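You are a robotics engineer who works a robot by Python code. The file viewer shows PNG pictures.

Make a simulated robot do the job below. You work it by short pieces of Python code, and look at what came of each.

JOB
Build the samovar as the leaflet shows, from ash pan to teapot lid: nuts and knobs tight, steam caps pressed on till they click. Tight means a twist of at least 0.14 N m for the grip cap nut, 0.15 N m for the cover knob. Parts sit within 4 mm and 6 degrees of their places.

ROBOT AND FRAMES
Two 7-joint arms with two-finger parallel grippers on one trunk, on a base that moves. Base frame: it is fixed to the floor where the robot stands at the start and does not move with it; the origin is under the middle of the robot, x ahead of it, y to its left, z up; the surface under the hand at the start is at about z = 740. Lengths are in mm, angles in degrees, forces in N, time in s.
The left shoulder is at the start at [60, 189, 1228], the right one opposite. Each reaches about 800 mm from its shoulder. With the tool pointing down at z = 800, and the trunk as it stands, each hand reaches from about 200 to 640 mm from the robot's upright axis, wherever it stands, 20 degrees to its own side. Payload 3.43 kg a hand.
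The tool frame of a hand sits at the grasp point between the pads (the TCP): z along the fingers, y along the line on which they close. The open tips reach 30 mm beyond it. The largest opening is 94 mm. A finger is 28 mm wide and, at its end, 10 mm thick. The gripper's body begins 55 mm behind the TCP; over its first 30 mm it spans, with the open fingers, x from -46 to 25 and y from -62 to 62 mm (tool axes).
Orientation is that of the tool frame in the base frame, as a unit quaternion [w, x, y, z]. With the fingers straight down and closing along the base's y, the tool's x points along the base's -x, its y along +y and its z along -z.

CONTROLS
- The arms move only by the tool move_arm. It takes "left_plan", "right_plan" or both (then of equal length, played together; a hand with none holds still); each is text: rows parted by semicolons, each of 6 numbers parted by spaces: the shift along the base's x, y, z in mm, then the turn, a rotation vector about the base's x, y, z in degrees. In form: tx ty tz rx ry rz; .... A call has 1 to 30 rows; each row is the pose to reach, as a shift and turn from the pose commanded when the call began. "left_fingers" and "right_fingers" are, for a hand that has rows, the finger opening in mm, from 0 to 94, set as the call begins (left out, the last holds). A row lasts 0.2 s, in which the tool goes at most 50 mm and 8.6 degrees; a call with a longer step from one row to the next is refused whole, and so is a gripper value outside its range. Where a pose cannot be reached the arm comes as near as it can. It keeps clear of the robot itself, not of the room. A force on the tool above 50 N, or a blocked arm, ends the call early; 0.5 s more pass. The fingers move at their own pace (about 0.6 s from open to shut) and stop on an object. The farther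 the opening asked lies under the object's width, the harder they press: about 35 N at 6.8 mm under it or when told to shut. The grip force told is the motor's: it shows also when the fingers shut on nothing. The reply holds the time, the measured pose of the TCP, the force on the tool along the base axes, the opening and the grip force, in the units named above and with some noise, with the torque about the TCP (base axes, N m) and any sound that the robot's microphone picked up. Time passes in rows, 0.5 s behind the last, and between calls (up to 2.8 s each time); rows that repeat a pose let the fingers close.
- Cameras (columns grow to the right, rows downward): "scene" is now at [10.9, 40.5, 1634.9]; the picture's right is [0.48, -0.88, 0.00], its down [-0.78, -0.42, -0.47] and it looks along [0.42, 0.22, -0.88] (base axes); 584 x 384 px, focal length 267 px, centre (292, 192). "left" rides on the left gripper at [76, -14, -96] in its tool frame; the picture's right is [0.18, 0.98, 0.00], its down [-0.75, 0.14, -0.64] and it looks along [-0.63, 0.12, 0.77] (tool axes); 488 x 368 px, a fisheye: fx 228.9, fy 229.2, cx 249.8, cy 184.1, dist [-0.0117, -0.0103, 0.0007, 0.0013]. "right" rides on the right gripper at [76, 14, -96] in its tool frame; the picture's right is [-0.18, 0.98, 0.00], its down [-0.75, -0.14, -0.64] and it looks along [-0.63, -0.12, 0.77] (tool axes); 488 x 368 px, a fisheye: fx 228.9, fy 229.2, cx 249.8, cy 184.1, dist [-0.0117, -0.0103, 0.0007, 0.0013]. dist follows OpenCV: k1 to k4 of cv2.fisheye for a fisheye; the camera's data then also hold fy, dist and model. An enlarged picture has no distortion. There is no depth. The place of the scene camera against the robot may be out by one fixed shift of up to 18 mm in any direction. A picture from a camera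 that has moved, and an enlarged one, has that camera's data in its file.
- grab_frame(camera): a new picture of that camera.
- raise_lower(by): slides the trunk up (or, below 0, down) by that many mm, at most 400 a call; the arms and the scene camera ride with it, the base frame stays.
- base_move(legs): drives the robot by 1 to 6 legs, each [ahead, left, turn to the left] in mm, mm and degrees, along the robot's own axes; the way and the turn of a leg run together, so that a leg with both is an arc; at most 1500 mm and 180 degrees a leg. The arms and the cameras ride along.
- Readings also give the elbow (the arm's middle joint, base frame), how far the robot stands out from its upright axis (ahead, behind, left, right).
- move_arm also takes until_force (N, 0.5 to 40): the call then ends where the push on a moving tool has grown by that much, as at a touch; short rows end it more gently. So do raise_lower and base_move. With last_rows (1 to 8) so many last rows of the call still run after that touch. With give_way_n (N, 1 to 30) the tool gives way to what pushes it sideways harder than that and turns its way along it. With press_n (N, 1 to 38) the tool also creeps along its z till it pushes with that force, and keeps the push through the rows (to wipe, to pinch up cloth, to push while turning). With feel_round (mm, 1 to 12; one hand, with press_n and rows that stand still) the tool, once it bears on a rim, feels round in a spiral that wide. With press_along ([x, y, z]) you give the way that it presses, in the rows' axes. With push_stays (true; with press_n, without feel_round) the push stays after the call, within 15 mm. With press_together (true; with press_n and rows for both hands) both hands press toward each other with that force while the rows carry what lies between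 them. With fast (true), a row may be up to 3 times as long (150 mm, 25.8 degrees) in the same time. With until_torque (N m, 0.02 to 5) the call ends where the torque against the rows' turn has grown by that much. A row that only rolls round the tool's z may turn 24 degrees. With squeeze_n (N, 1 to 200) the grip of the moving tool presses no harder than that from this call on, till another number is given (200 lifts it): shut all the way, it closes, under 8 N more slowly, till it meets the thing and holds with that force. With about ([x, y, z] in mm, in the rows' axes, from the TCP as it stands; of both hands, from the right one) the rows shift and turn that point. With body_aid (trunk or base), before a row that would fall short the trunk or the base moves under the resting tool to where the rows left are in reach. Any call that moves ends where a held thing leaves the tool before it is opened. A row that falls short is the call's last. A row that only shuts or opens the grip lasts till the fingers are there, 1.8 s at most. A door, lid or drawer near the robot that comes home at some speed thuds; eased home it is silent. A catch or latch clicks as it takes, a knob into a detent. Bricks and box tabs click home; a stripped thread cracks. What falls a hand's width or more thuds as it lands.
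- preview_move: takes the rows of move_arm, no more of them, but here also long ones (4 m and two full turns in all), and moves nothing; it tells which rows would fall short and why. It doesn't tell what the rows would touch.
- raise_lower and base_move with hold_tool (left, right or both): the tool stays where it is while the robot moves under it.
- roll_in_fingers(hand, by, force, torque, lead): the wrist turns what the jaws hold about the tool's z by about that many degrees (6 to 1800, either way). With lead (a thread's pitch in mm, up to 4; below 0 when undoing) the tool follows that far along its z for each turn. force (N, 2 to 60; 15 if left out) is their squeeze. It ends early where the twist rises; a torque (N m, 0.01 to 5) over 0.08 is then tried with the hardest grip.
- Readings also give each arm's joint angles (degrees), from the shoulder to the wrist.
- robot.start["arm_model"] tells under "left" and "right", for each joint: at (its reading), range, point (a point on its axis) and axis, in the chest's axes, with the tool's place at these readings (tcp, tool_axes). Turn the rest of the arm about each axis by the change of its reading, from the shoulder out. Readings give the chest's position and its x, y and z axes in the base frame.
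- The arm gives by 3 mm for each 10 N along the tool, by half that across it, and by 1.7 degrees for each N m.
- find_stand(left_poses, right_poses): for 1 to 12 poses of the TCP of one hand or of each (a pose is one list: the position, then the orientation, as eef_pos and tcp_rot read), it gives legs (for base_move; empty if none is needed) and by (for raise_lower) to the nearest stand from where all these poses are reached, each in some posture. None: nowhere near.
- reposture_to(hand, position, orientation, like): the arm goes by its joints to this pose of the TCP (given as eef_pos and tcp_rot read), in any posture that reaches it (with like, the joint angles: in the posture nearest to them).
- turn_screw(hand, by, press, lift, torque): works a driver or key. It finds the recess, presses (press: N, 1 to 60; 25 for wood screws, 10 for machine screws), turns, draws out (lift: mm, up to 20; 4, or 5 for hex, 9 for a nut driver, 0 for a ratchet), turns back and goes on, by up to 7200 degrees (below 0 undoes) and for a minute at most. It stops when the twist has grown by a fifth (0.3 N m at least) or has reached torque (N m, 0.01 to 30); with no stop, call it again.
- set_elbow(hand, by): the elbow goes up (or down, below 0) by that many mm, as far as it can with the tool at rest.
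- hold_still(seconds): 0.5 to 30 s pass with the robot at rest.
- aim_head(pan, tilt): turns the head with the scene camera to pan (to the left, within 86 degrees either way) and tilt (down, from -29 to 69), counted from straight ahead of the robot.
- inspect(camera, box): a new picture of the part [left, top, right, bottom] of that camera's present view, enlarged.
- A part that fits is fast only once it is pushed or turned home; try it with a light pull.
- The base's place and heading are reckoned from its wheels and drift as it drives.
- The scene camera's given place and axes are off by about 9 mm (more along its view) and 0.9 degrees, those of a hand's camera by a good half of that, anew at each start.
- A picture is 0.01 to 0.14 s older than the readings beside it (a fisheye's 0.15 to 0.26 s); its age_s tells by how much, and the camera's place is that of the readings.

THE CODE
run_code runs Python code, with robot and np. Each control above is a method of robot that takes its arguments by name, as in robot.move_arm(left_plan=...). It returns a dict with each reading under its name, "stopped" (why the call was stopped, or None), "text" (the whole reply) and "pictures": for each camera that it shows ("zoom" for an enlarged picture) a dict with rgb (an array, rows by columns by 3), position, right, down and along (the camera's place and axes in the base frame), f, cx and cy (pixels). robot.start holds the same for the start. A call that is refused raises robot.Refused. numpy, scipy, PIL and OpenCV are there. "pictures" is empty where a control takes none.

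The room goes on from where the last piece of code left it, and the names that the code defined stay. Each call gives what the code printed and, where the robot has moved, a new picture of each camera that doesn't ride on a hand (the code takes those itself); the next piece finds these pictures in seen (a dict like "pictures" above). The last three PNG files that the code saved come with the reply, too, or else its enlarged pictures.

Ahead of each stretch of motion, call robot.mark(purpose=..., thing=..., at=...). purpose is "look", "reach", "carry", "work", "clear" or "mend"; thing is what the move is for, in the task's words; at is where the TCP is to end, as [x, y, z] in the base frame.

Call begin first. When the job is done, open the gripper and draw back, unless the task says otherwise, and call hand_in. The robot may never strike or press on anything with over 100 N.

Request:
begin()

```text
The code runs in /workdir/runs/start0.
clock: 0.0
left_eef_pos: [172.8, 530.1, 1070.7]
left_tcp_rot: [0.0, 0.001, 1.0, -0.001]
left_contact_force: [1.3, 0.7, 0.1]
left_wrist_torque: [-0.01, 0.0, 0.01]
left_opening: 93.9
left_gripper_force: 0.0
left_joint angles: [71.6, 15.5, 25.1, 104.1, 0.0, 35.2, -71.6]
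left_elbow: [114.3, 352.0, 1477.3]
right_eef_pos: [346.5, 53.9, 1020.2]
right_tcp_rot: [0.0, 0.0, 1.0, -0.001]
right_contact_force: [0.0, -0.2, -0.1]
right_wrist_torque: [0.02, 0.02, -0.01]
right_opening: 94.0
right_gripper_force: 0.1
right_joint angles: [-40.2, 27.1, 21.7, 102.9, 0.1, 28.2, 40.2]
right_elbow: [223.5, -51.5, 1448.9]
trunk travel left (down, up): [-800.0, 190.0]
robot x, y, heading: [-0.2, -4.4, 0.1]
stands out: [401.0, 230.0, 591.0, 279.0]
chest position: [0.7, 2.3, 1227.4]
chest axes: [[1.0, 0.0, -0.0007], [0.0, 1.0, -0.0017], [0.0007, 0.0017, 1.0]]
head pan, tilt: [28.4, 61.7]
at 0 s; pictures: scene
```

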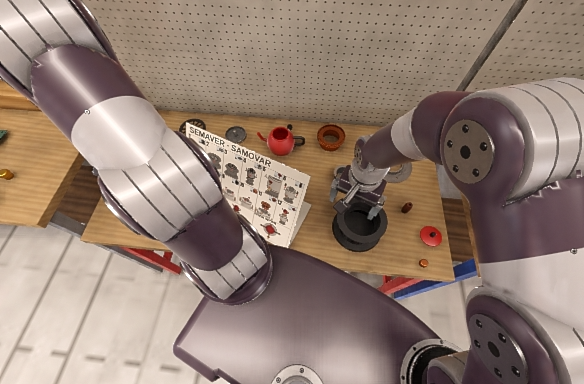

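```python
import numpy as np, json
from PIL import Image
print(robot.start.keys())
for k,v in robot.start.items():
    if k not in ('pictures','arm_model','text'): print(k,v)
print(robot.start['arm_model'])
def save(p,name,scale=1):
    im=Image.fromarray(p['rgb'])
    if scale!=1: im=im.resize((int(im.width*scale),int(im.height*scale)),Image.LANCZOS)
    im.save(name)
z=robot.inspect(camera='scene',box=[170,110,320,260])
print(z['text'])
save(z['pictures']['zoom'],'a.png')
l=robot.grab_frame(camera='left'); r=robot.grab_frame(camera='right')
save(l['pictures']['left'],'l.png',2); save(r['pictures']['right'],'r.png',2)
print({k:v for k,v in r['pictures']['right'].items() if k!='rgb'})
```

```text
dict_keys(['stopped', 'text', 'clock', 'left_eef_pos', 'left_tcp_rot', 'left_contact_force', 'left_wrist_torque', 'left_opening', 'left_gripper_force', 'left_joint angles', 'left_elbow', 'right_eef_pos', 'right_tcp_rot', 'right_contact_force', 'right_wrist_torque', 'right_opening', 'right_gripper_force', 'right_joint angles', 'right_elbow', 'trunk travel left (down, up)', 'robot x, y, heading', 'stands out', 'chest position', 'chest axes', 'head pan, tilt', 'pictures', 'arm_model'])
stopped None
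clock 0.0
left_eef_pos [172.8, 530.1, 1070.7]
left_tcp_rot [0.0, 0.001, 1.0, -0.001]
left_contact_force [1.3, 0.7, 0.1]
left_wrist_torque [-0.01, 0.0, 0.01]
left_opening 93.9
left_gripper_force 0.0
left_joint angles [71.6, 15.5, 25.1, 104.1, 0.0, 35.2, -71.6]
left_elbow [114.3, 352.0, 1477.3]
right_eef_pos [346.5, 53.9, 1020.2]
right_tcp_rot [0.0, 0.0, 1.0, -0.001]
right_contact_force [0.0, -0.2, -0.1]
right_wrist_torque [0.02, 0.02, -0.01]
right_opening 94.0
right_gripper_force 0.1
right_joint angles [-40.2, 27.1, 21.7, 102.9, 0.1, 28.2, 40.2]
right_elbow [223.5, -51.5, 1448.9]
trunk travel left (down, up) [-800.0, 190.0]
robot x, y, heading [-0.2, -4.4, 0.1]
stands out [401.0, 230.0, 591.0, 279.0]
chest position [0.7, 2.3, 1227.4]
chest axes [[1.0, 0.0, -0.0007], [0.0, 1.0, -0.0017], [0.0007, 0.0017, 1.0]]
head pan, tilt [28.4, 61.7]
{'left': {'at': [71.57, 15.53, 25.14, 104.14, -0.02, 35.15, -71.56], 'range': [[-129.0, 129.0], [-18.0, 155.0], [-26.0, 95.0], [2.0, 147.0], [-164.0, 164.0], [-115.0, 55.0], [-172.0, 172.0]], 'point': [[59.2, 186.9, -99.2], [59.1, 186.7, 0.8], [72.5, 226.8, 153.8], [113.4, 349.8, 251.8], [138.2, 424.1, 201.2], [171.8, 524.9, 51.1], [171.8, 525.0, -18.9]], 'axis': [[-0.0007, -0.0017, 1.0], [-0.9487, 0.3161, -0.0001], [-0.9487, 0.3161, -0.0001], [-0.9487, 0.3161, -0.0001], [-0.1827, -0.548, 0.8163], [-0.9486, 0.3164, 0.0001], [-0.0006, -0.0022, 1.0]], 'slides': [False, False, False, False, False, False, False], 'tcp': [171.9, 525.3, -153.9], 'tool_axes': [[-1.0, 0.0, -0.0006], [0.0, 1.0, 0.0022], [0.0006, 0.0022, -1.0]]}, 'right': {'at': [-40.21, 27.11, 21.74, 102.88, 0.06, 28.25, 40.16], 'range': [[-129.0, 129.0], [-18.0, 155.0], [-26.0, 95.0], [2.0, 147.0], [-164.0, 164.0], [-115.0, 55.0], [-172.0, 172.0]], 'point': [[59.2, -190.7, -99.9],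 [59.1, -190.9, 0.1], [114.3, -144.5, 141.6], [222.9, -52.7, 220.2], [277.6, -6.4, 160.5], [344.3, 50.1, -1.4], [344.3, 50.3, -71.4]], 'axis': [[0.0007, 0.0017, -1.0], [-0.6456, 0.7636, 0.0008], [-0.6456, 0.7636, 0.0008], [-0.6456, 0.7636, 0.0008], [0.3624, 0.3073, -0.8799], [-0.6449, 0.7642, 0.0013], [0.0008, 0.0024, -1.0]], 'slides': [False, False, False, False, False, False, False], 'tcp': [344.4, 50.6, -206.4], 'tool_axes': [[-1.0, 0.0, -0.0008], [0.0, 1.0, 0.0024], [0.0008, 0.0024, -1.0]]}}
2.56 times; it has an f, cx and cy of its own
{'position': array([ 269.8,   69.4, 1118. ]), 'right': array([ 1.842e-01,  9.829e-01, -7.000e-04]), 'down': array([ 0.754 , -0.1408,  0.6416]), 'along': array([ 0.6305, -0.1186, -0.7671]), 'f': 228.9, 'cx': 249.8, 'cy': 184.1, 'fy': 229.2, 'dist': array([-0.0117, -0.0103,  0.0007,  0.0013]), 'model': 'fisheye', 'age_s': 0.192}
at 0 s; pictures: a.png, l.png, r.png
```

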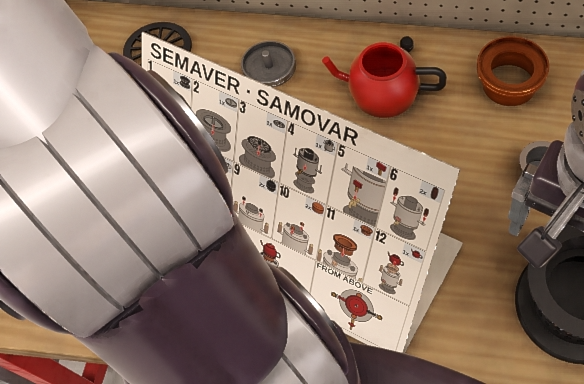

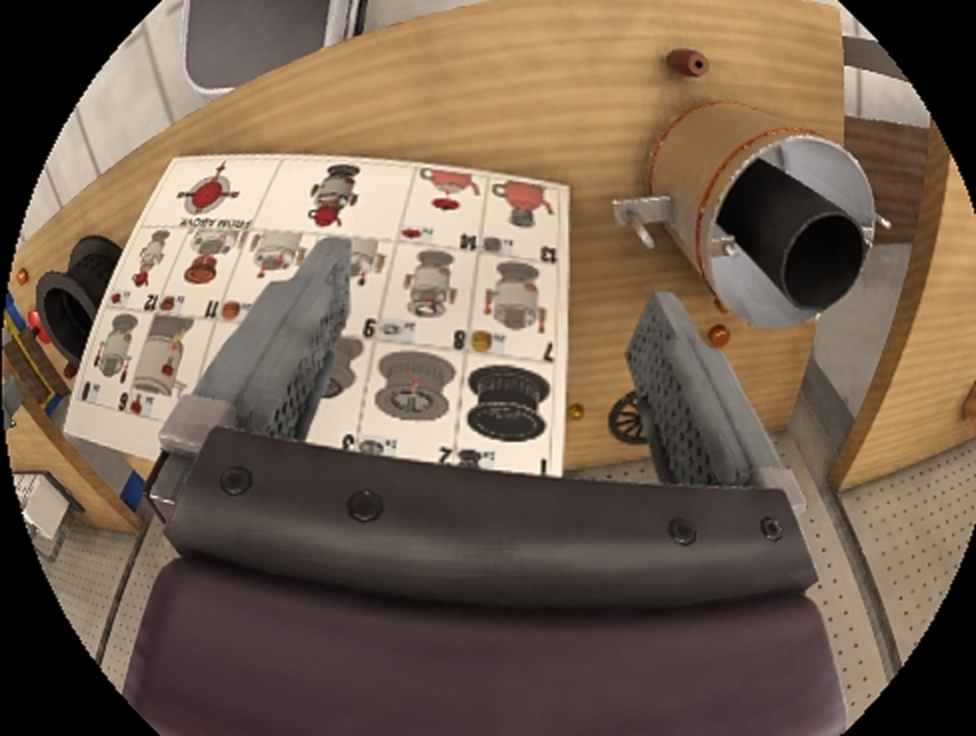

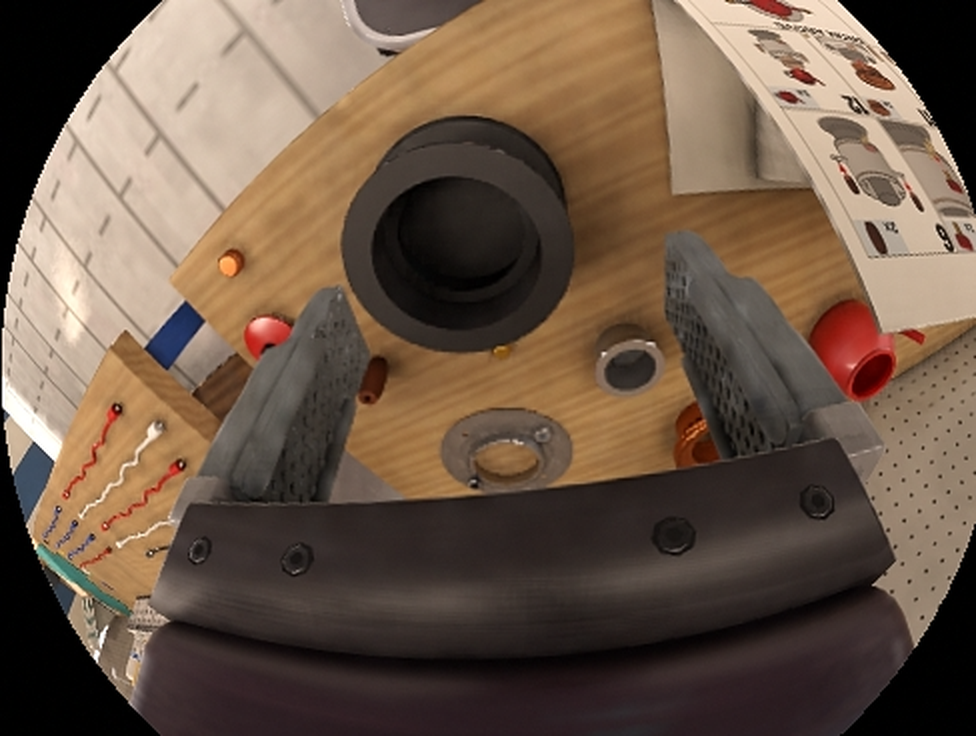

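```python
def zoom(cam,box,name=None,rot=0,scale=1):
    z=robot.inspect(camera=cam,box=box)
    p=z['pictures']['zoom']
    if name:
        im=Image.fromarray(p['rgb'])
        if rot: im=im.rotate(rot,expand=True,resample=Image.BICUBIC)
        if scale!=1: im=im.resize((int(im.width*scale),int(im.height*scale)),Image.LANCZOS)
        im.save(name)
    return p
p=zoom('left',[170,160,290,245],'a.png',180,2)
print(p['rgb'].shape,{k:v for k,v in p.items() if k!='rgb'})
p=zoom('left',[170,75,290,170],'b.png',180,2)
p=zoom('left',[60,70,190,170],'c.png',180,2)
```

```text
(488, 488, 3) {'position': array([  96.5,  513.6, 1169. ]), 'right': array([-0.1838,  0.983 , -0.0013]), 'down': array([0.7541, 0.1418, 0.6413]), 'along': array([ 0.6305,  0.1169, -0.7673]), 'f': 877.8, 'cx': 328.2, 'cy': 167.1, 'age_s': 0.236}
at 0 s; pictures: a.png, b.png, c.png
```

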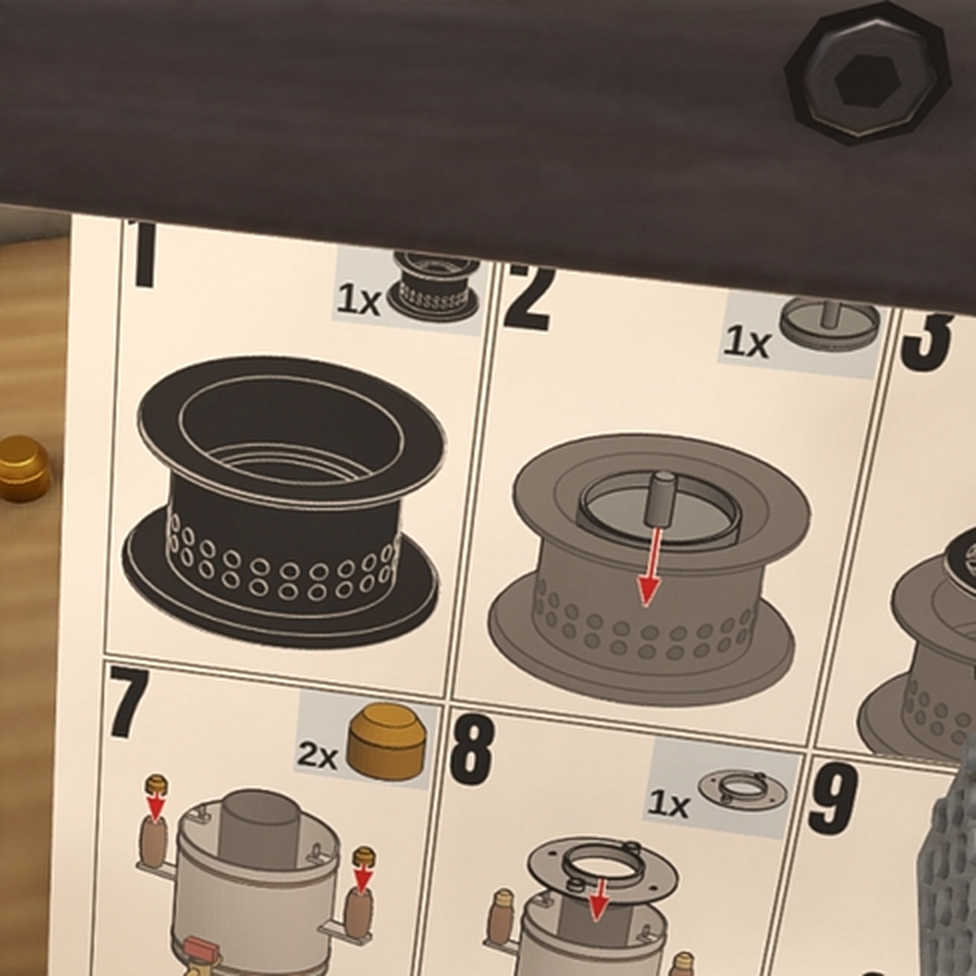

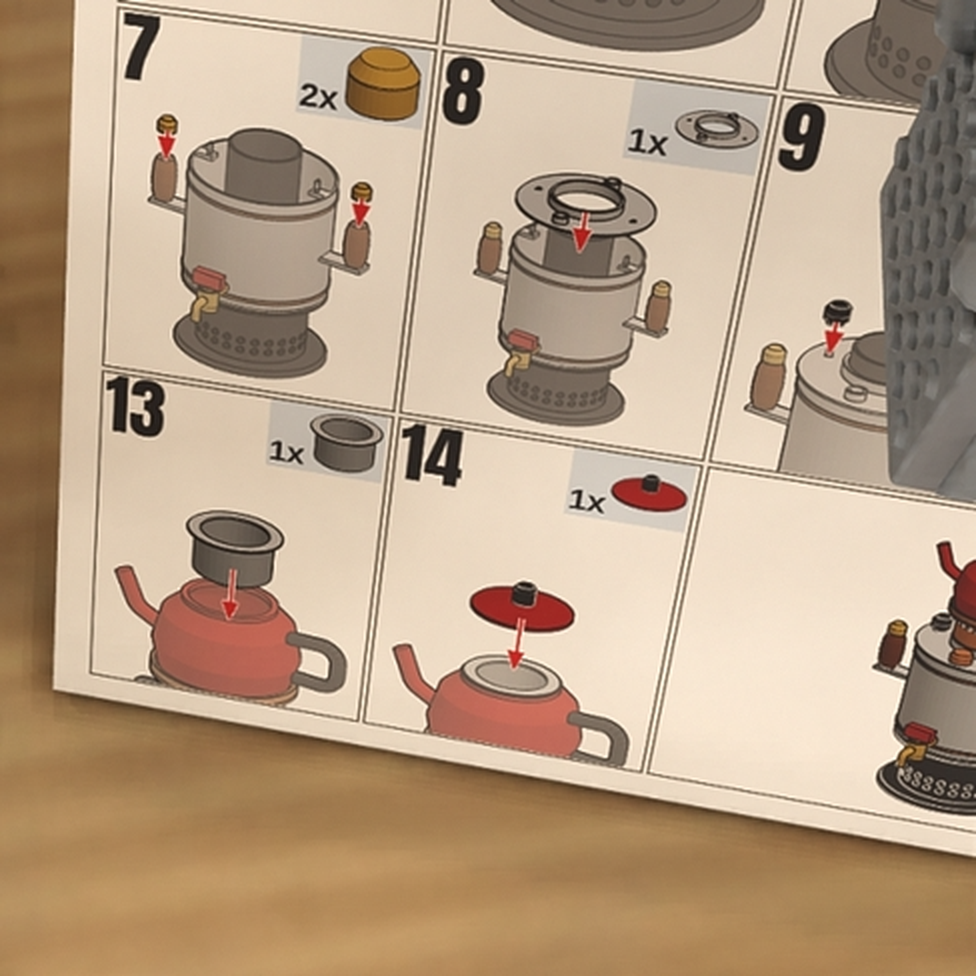

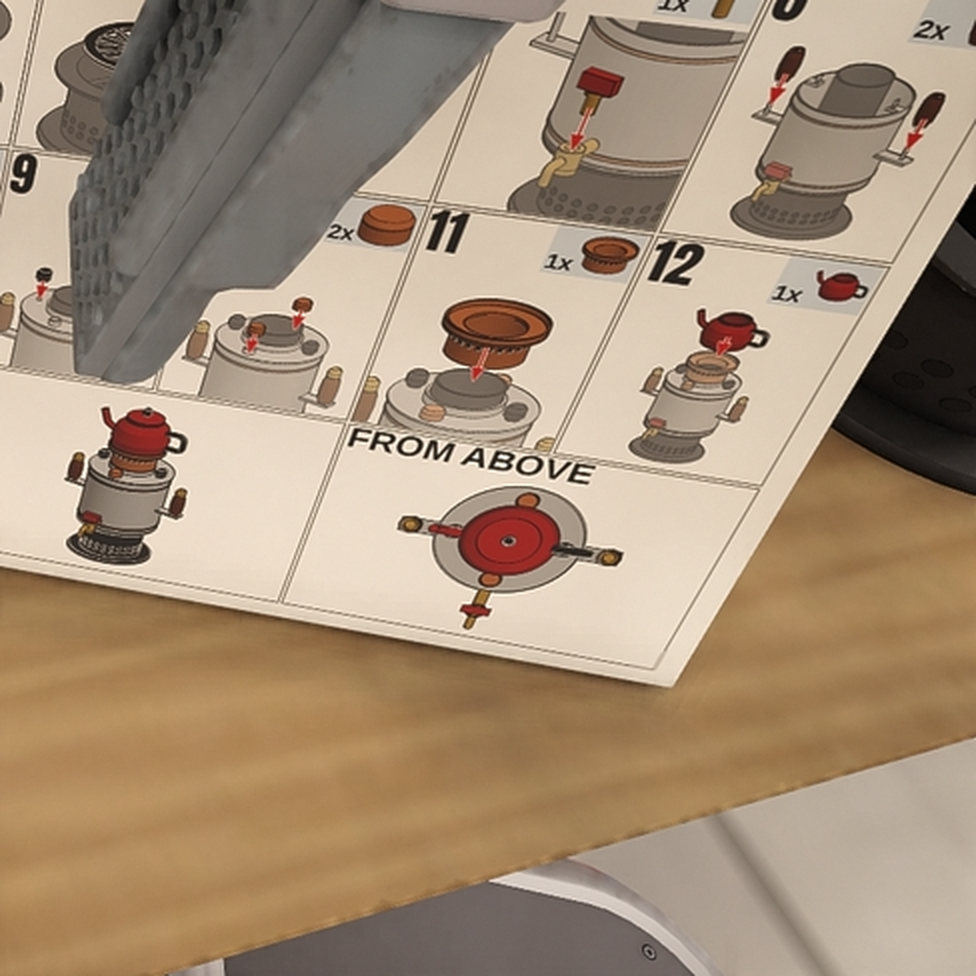

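```python
p=zoom('scene',[215,135,275,195],'a.png',-16,2)
p=zoom('scene',[245,155,310,215],'b.png',-16,2)
p=zoom('scene',[225,180,300,245],'c.png',-16,2)
```

```text
at 0 s; pictures: a.png, b.png, c.png
```

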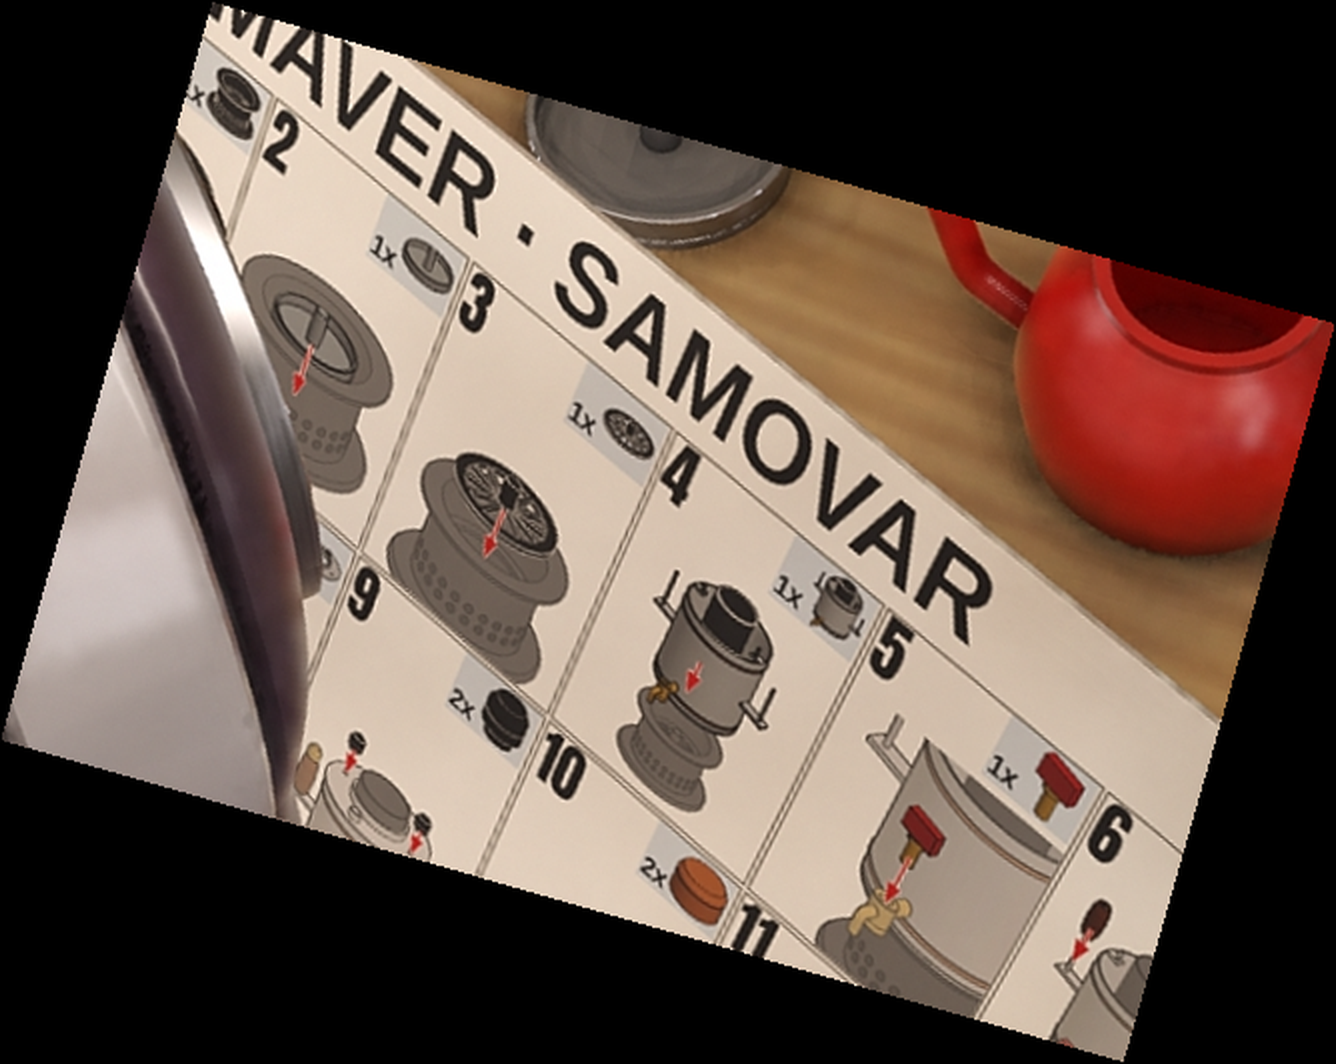

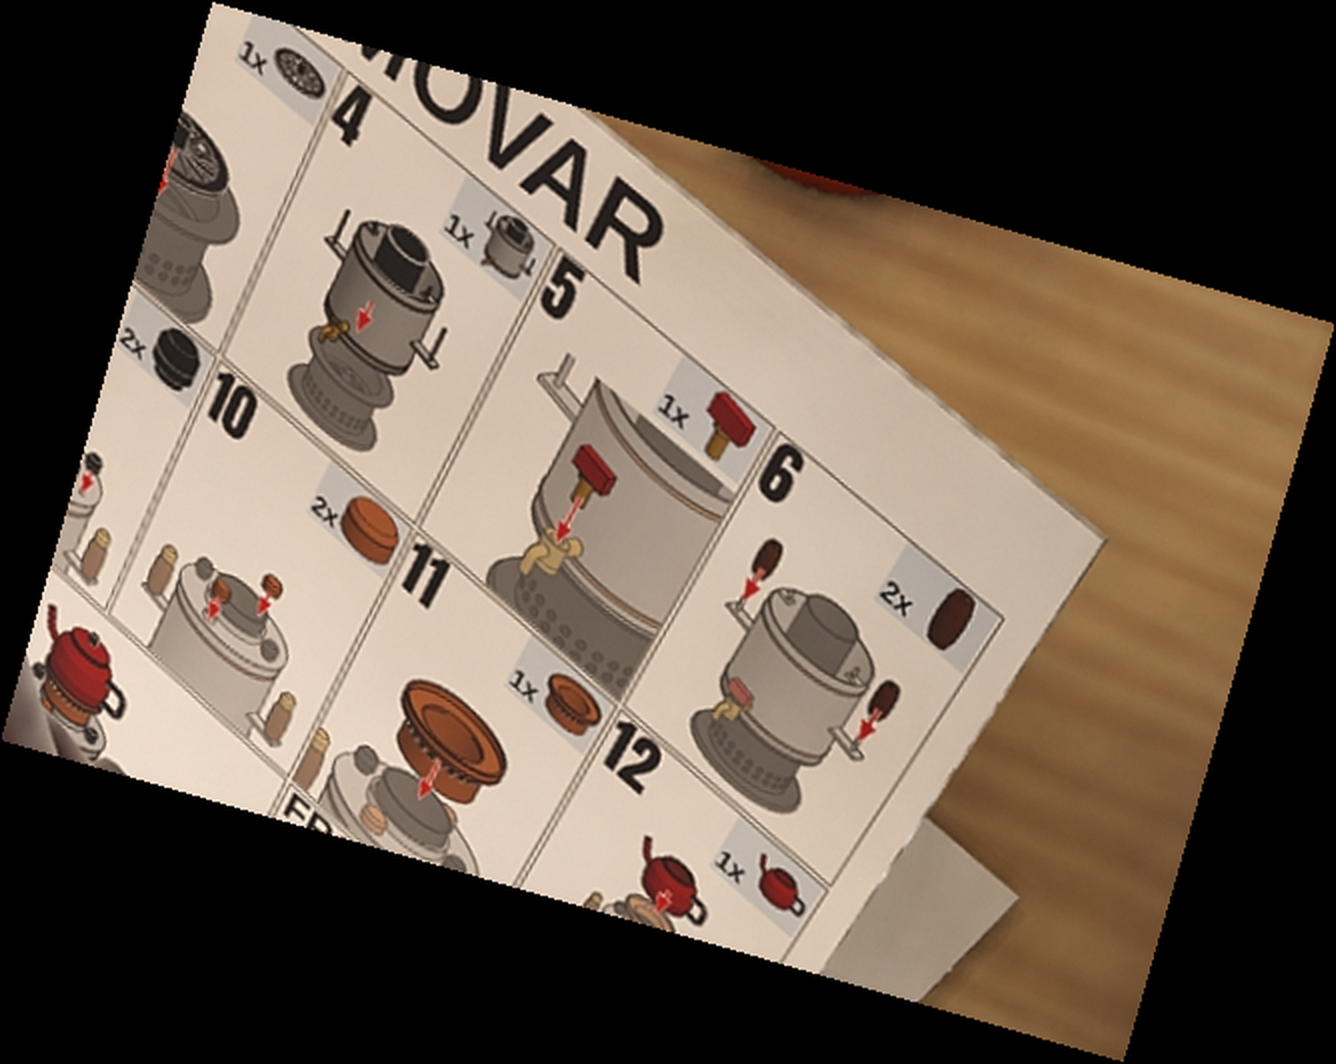

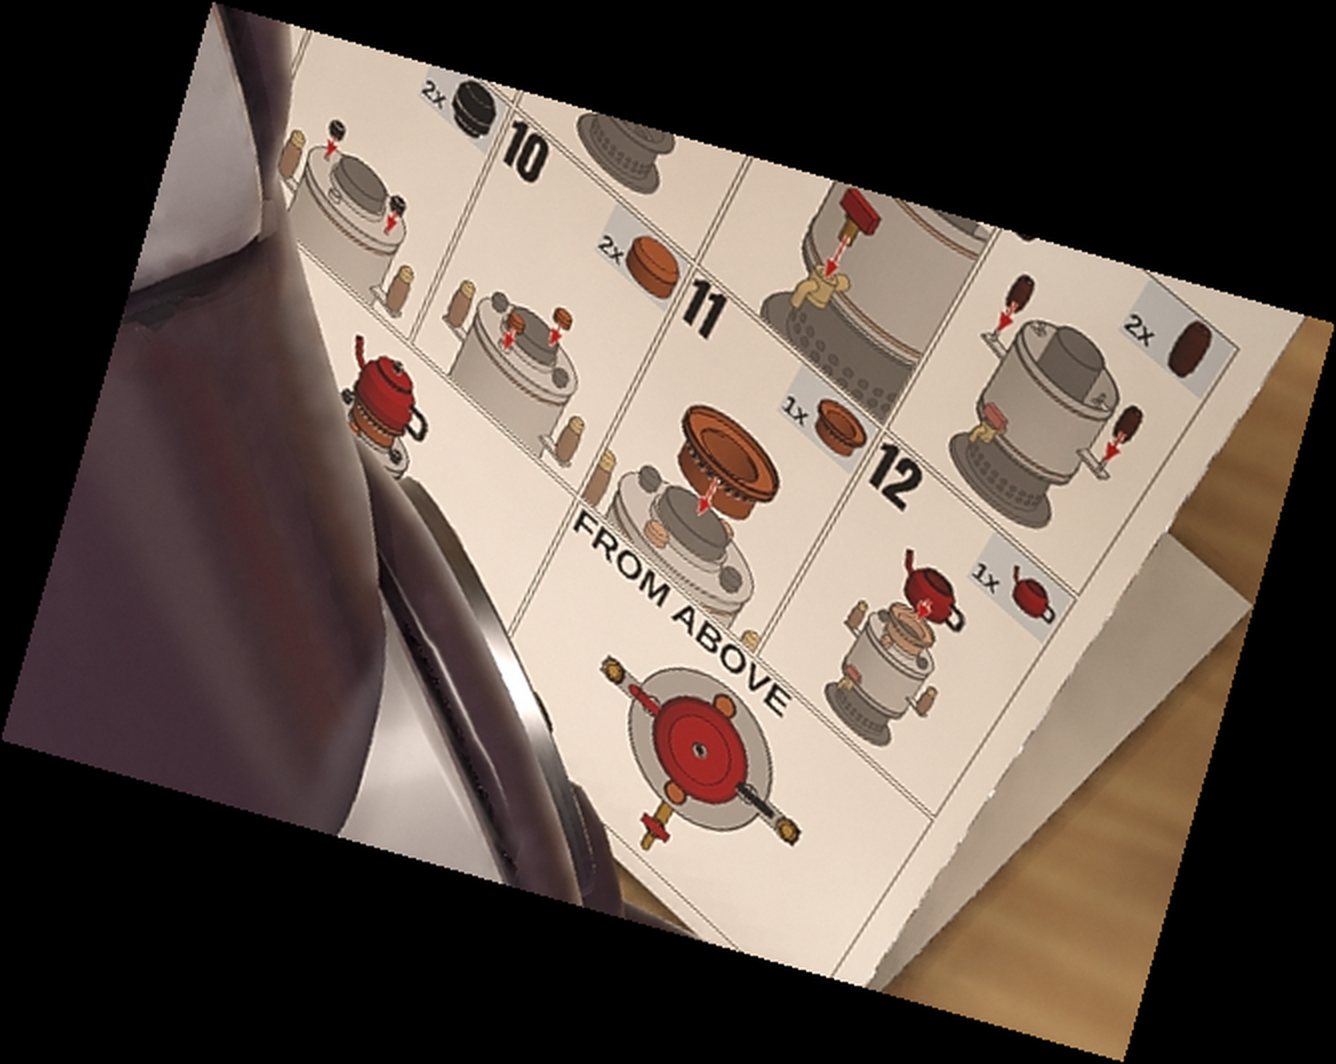

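```python
S0=robot.grab_frame(camera='scene')['pictures']['scene']
L0=l['pictures']['left']; R0=r['pictures']['right']
print({k:v for k,v in S0.items() if k!='rgb'})
zS1=zoom('scene',[320,110,460,280],'a.png',0,2)
zL1=zoom('left',[270,10,460,240],'b.png',180,2)
zR1=zoom('right',[160,150,370,260],'c.png',180,2)
```

```text
{'position': array([  10.9,   40.5, 1634.9]), 'right': array([ 0.4754, -0.8798,  0.0012]), 'down': array([-0.7752, -0.4195, -0.4724]), 'along': array([ 0.4161,  0.2237, -0.8814]), 'f': 266.7, 'cx': 292.0, 'cy': 192.0, 'age_s': 0.024}
at 0 s; pictures: a.png, b.png, c.png
```

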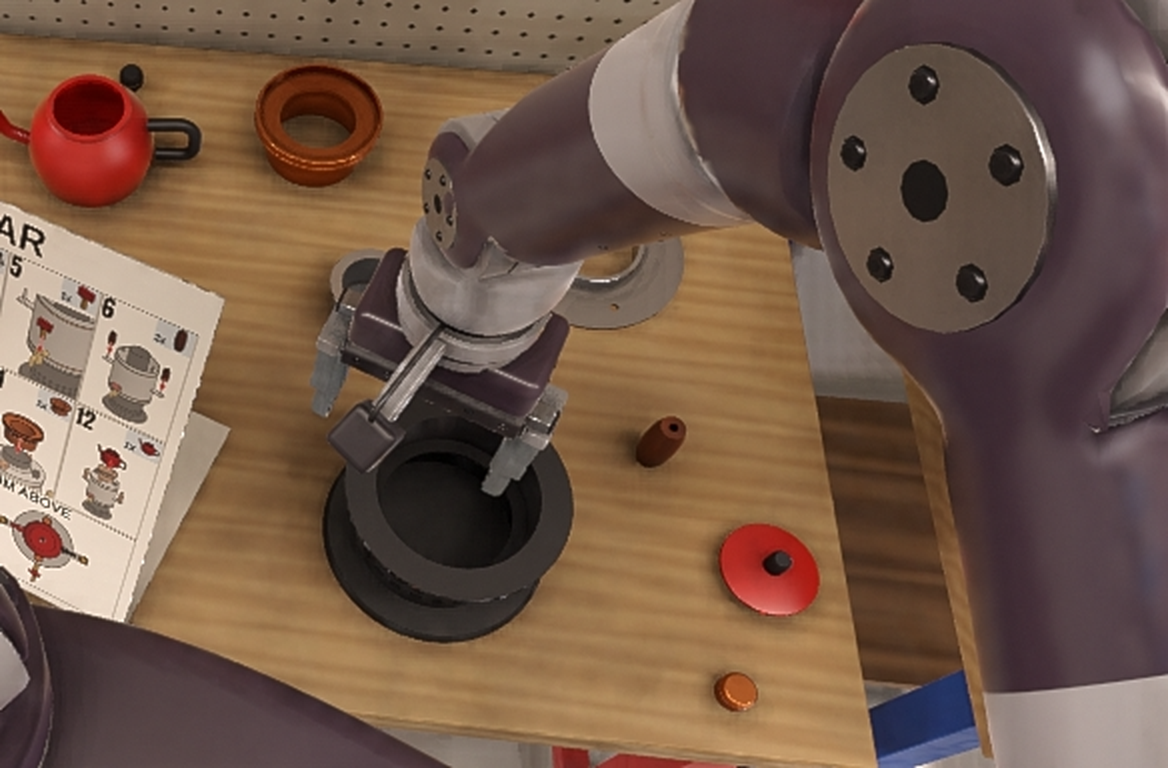

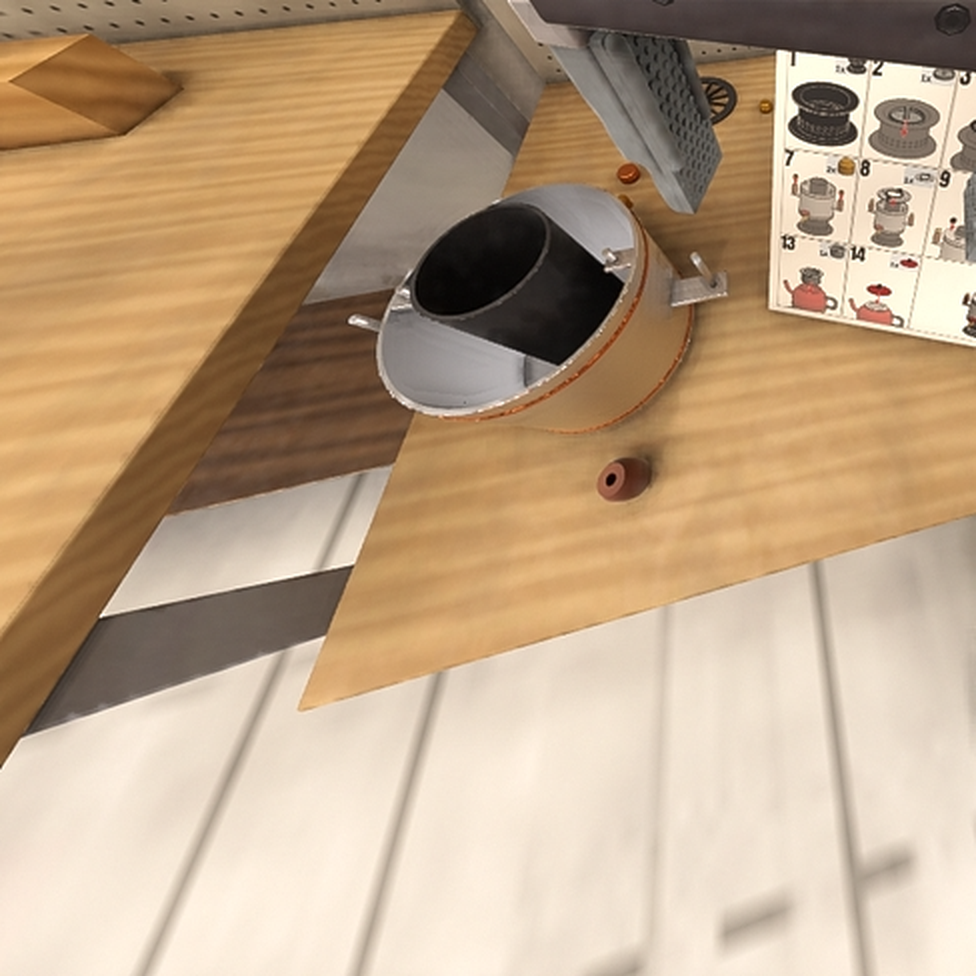

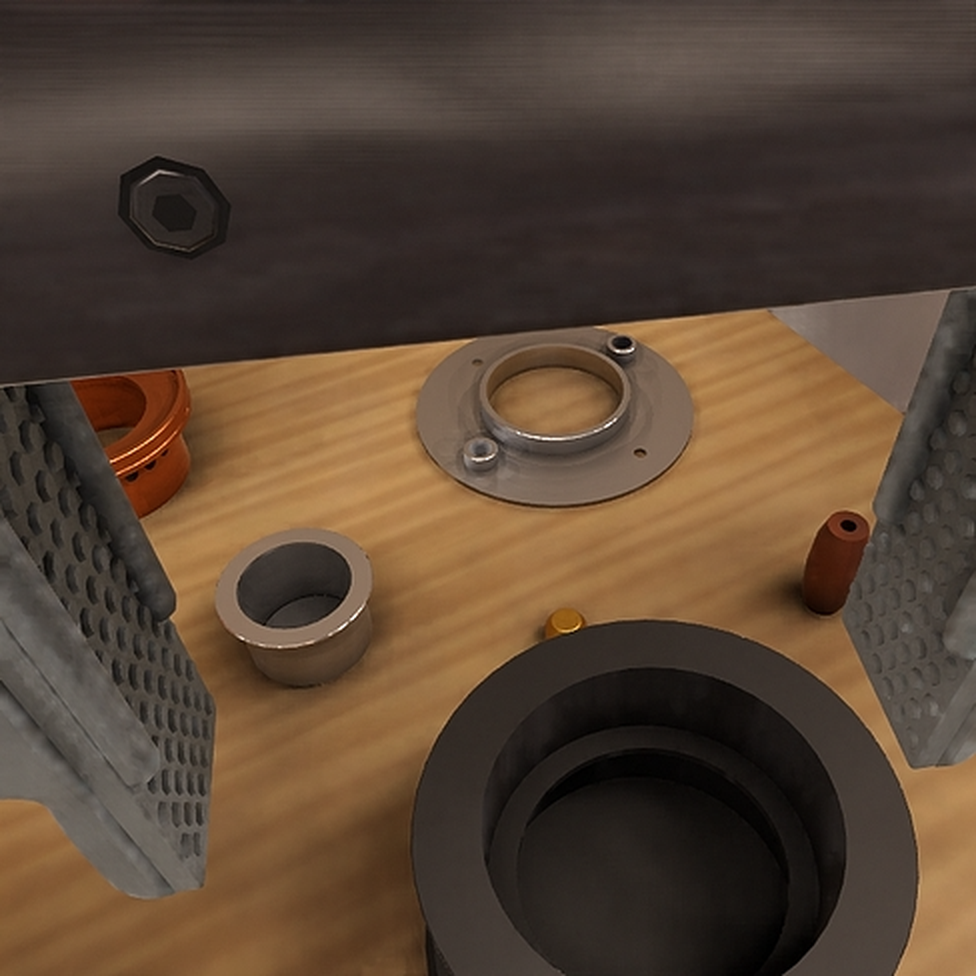

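```python
import cv2
from PIL import ImageDraw
from scipy.spatial.transform import Rotation as Rot
from scipy.optimize import least_squares
np.set_printoptions(precision=1,suppress=True,linewidth=150)
def axes(p):
    R=np.array([p['right'],p['down'],p['along']],float)
    U,_,Vt=np.linalg.svd(R); return U@Vt
def proj(p,X):
    X=np.atleast_2d(np.asarray(X,float)); c=(X-np.array(p['position']))@axes(p).T
    if p.get('model')=='fisheye':
        rr=np.hypot(c[:,0],c[:,1])+1e-9; th=np.arctan2(rr,c[:,2]); k=p['dist']
        td=th*(1+k[0]*th**2+k[1]*th**4+k[2]*th**6+k[3]*th**8)
        return np.stack([p['f']*td*c[:,0]/rr+p['cx'],p['fy']*td*c[:,1]/rr+p['cy']],1)
    zz=np.where(c[:,2]>1e-3,c[:,2],1e-3)
    return np.stack([p['f']*c[:,0]/zz+p['cx'],p['f']*c[:,1]/zz+p['cy']],1)
def ray(p,u,v):
    if p.get('model')=='fisheye':
        a=(u-p['cx'])/p['f']; b=(v-p['cy'])/p['fy']; td=np.hypot(a,b)+1e-12; th=td; k=p['dist']
        for _ in range(20): th=td/(1+k[0]*th**2+k[1]*th**4+k[2]*th**6+k[3]*th**8)
        d=np.array([np.sin(th)*a/td,np.sin(th)*b/td,np.cos(th)])
    else:
        d=np.array([(u-p['cx'])/p['f'],(v-p['cy'])/p['f'],1.]); d/=np.linalg.norm(d)
    return np.array(p['position'],float),d@axes(p)
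def hit(p,u,v,z):
    o,d=ray(p,u,v); return o+d*(z-o[2])/d[2]
def tri(*obs):
    A=np.zeros((3,3));b=np.zeros(3);rs=[]
    for p,u,v in obs:
        o,d=ray(p,u,v); M=np.eye(3)-np.outer(d,d); A+=M; b+=M@o; rs.append((o,M))
    X=np.linalg.solve(A,b); return X,[round(float(np.linalg.norm(M@(X-o))),1) for o,M in rs]
def topmap(p,z,xr,yr,s=1.0,grid=50,name=None):
    xs=np.arange(xr[1],xr[0],-1/s); ys=np.arange(yr[1],yr[0],-1/s)
    Xg,Yg=np.meshgrid(xs,ys,indexing='ij')
    uv=proj(p,np.stack([Xg.ravel(),Yg.ravel(),np.full(Xg.size,z)],1)).astype(np.float32)
    im=cv2.remap(p['rgb'],uv[:,0].reshape(Xg.shape)-0.5,uv[:,1].reshape(Xg.shape)-0.5,cv2.INTER_CUBIC)
    im=Image.fromarray(im); d=ImageDraw.Draw(im,'RGBA')
    if grid:
      for x in np.arange(np.ceil(xr[0]/grid)*grid,xr[1],grid):
        d.line([(0,(xr[1]-x)*s),(im.width,(xr[1]-x)*s)],fill=(0,255,255,70)); d.text((2,(xr[1]-x)*s),'%g'%x,fill=(0,255,255,255))
      for y in np.arange(np.ceil(yr[0]/grid)*grid,yr[1],grid):
        d.line([((yr[1]-y)*s,0),((yr[1]-y)*s,im.height)],fill=(0,255,255,70)); d.text(((yr[1]-y)*s+2,2),'%g'%y,fill=(0,255,255,255))
    if name: im.save(name)
    return im
topmap(S0,740,(-150,850),(-350,950),0.9,100,'a.png')
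topmap(L0,740,(-150,850),(-350,950),0.9,100,'b.png')
topmap(R0,740,(-150,850),(-350,950),0.9,100,'c.png');
```

```text
at 0 s; pictures: a.png, b.png, c.png
```

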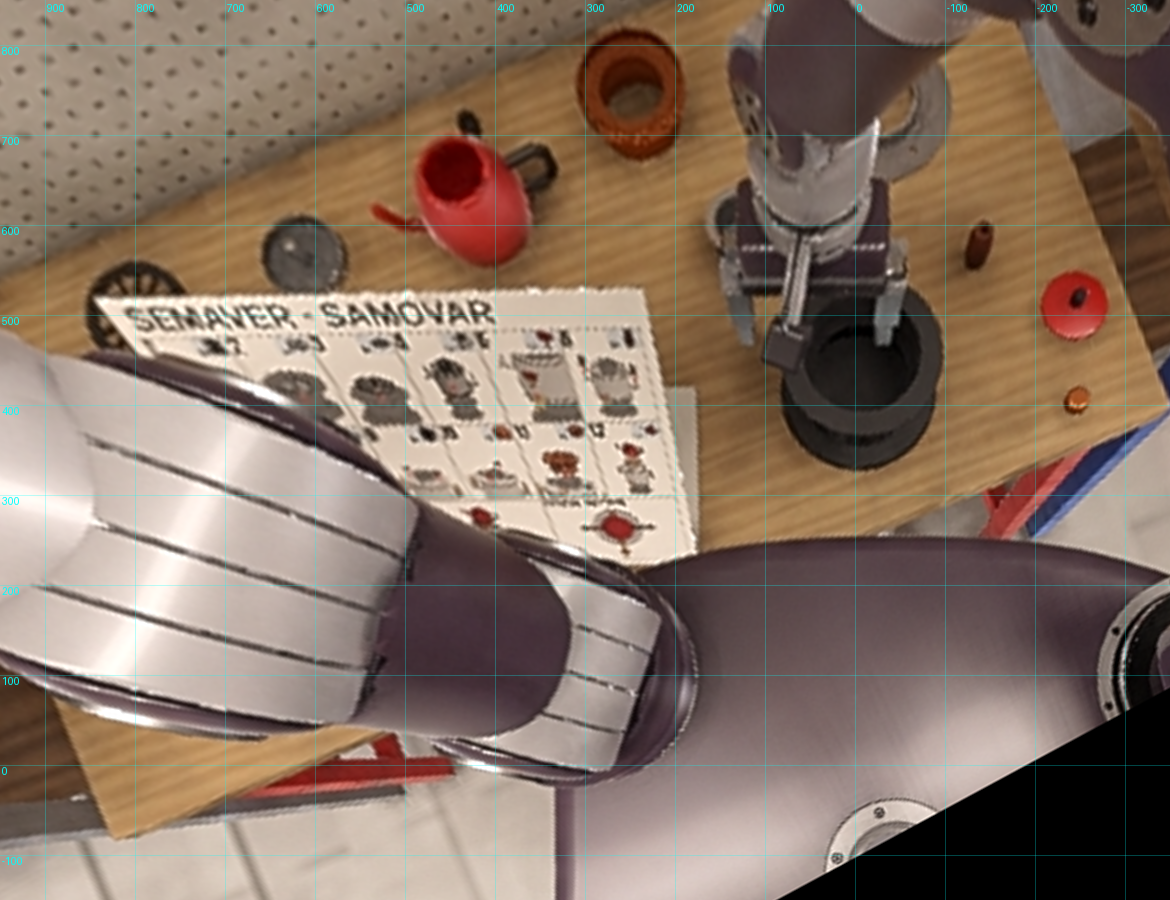

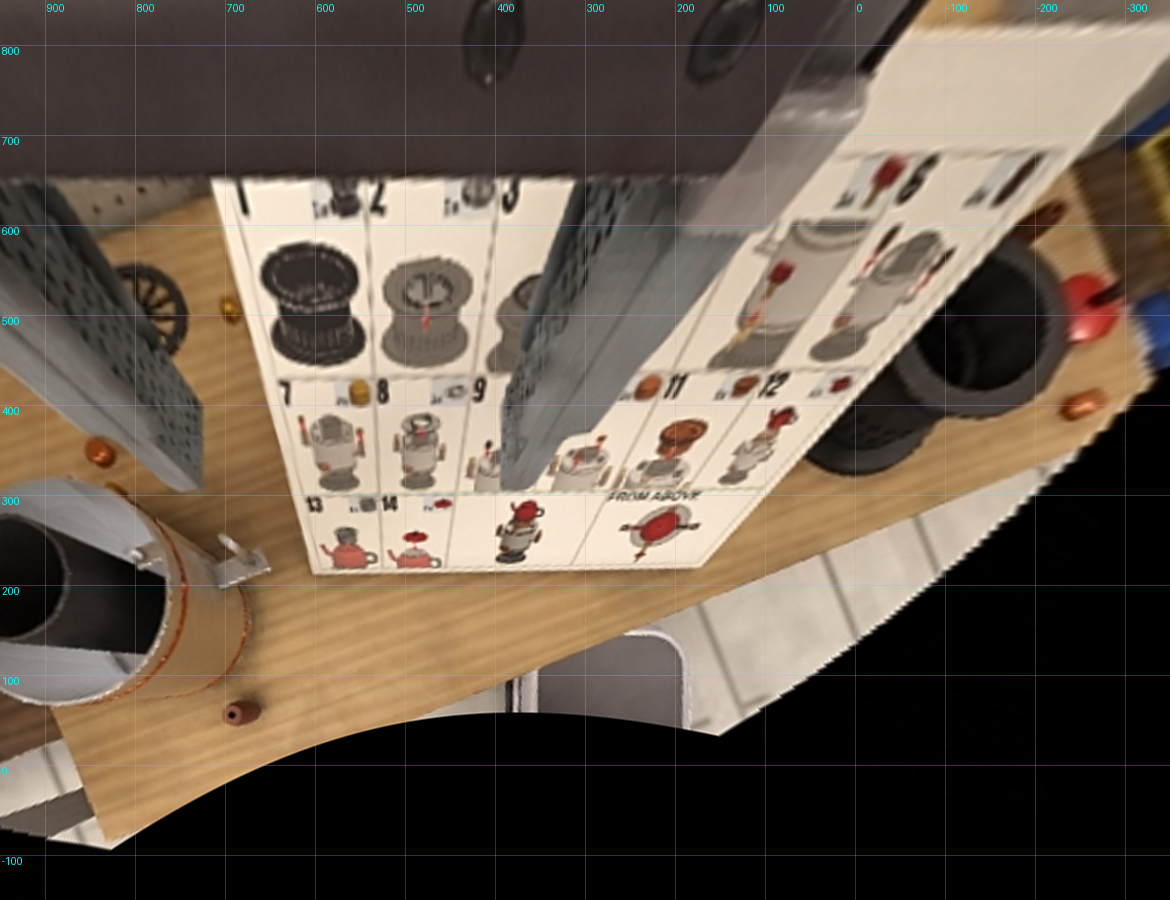

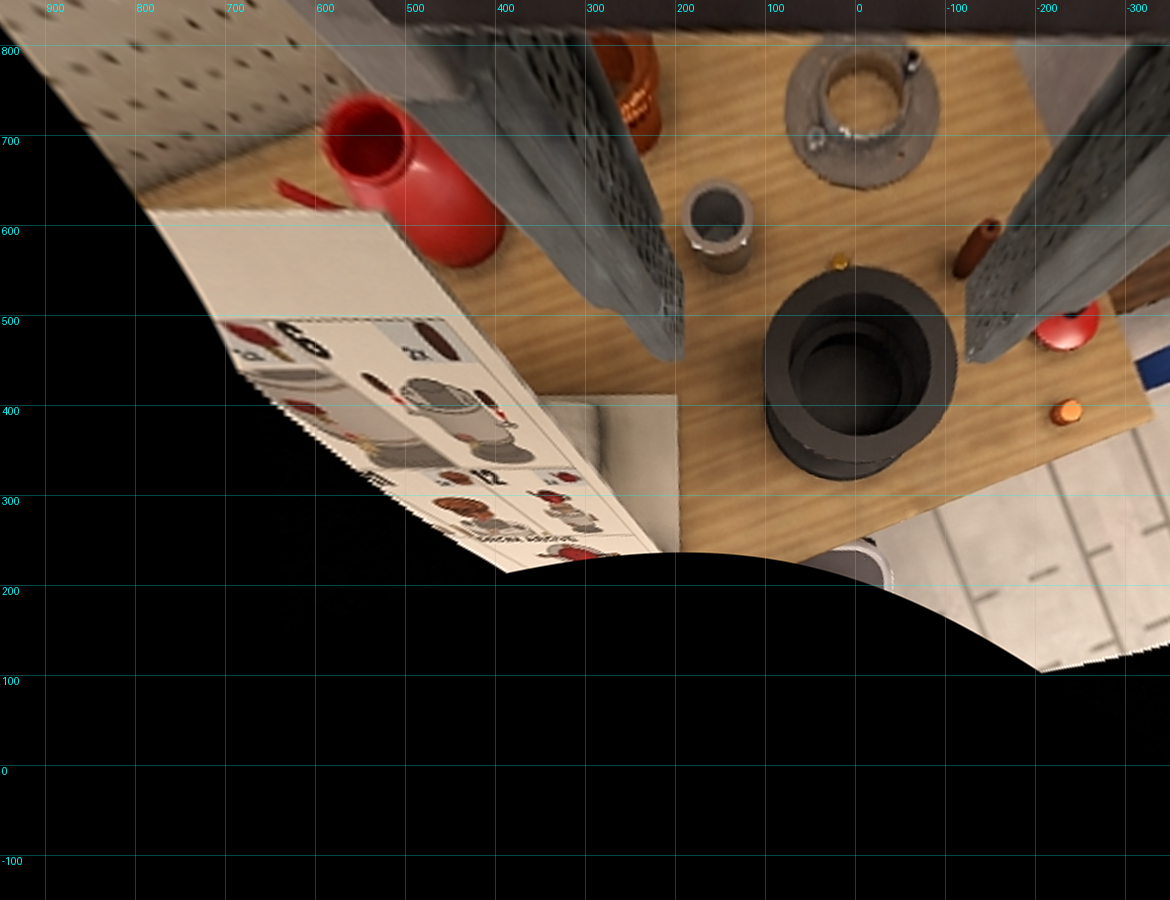

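```python
zL2=zoom('left',[60,0,260,110],'a.png',0,2)
zR2=zoom('right',[150,0,300,190],'b.png',0,2)
zS2=zoom('scene',[0,100,200,300],'c.png',0,2)
```

```text
at 0 s; pictures: a.png, b.png, c.png
```

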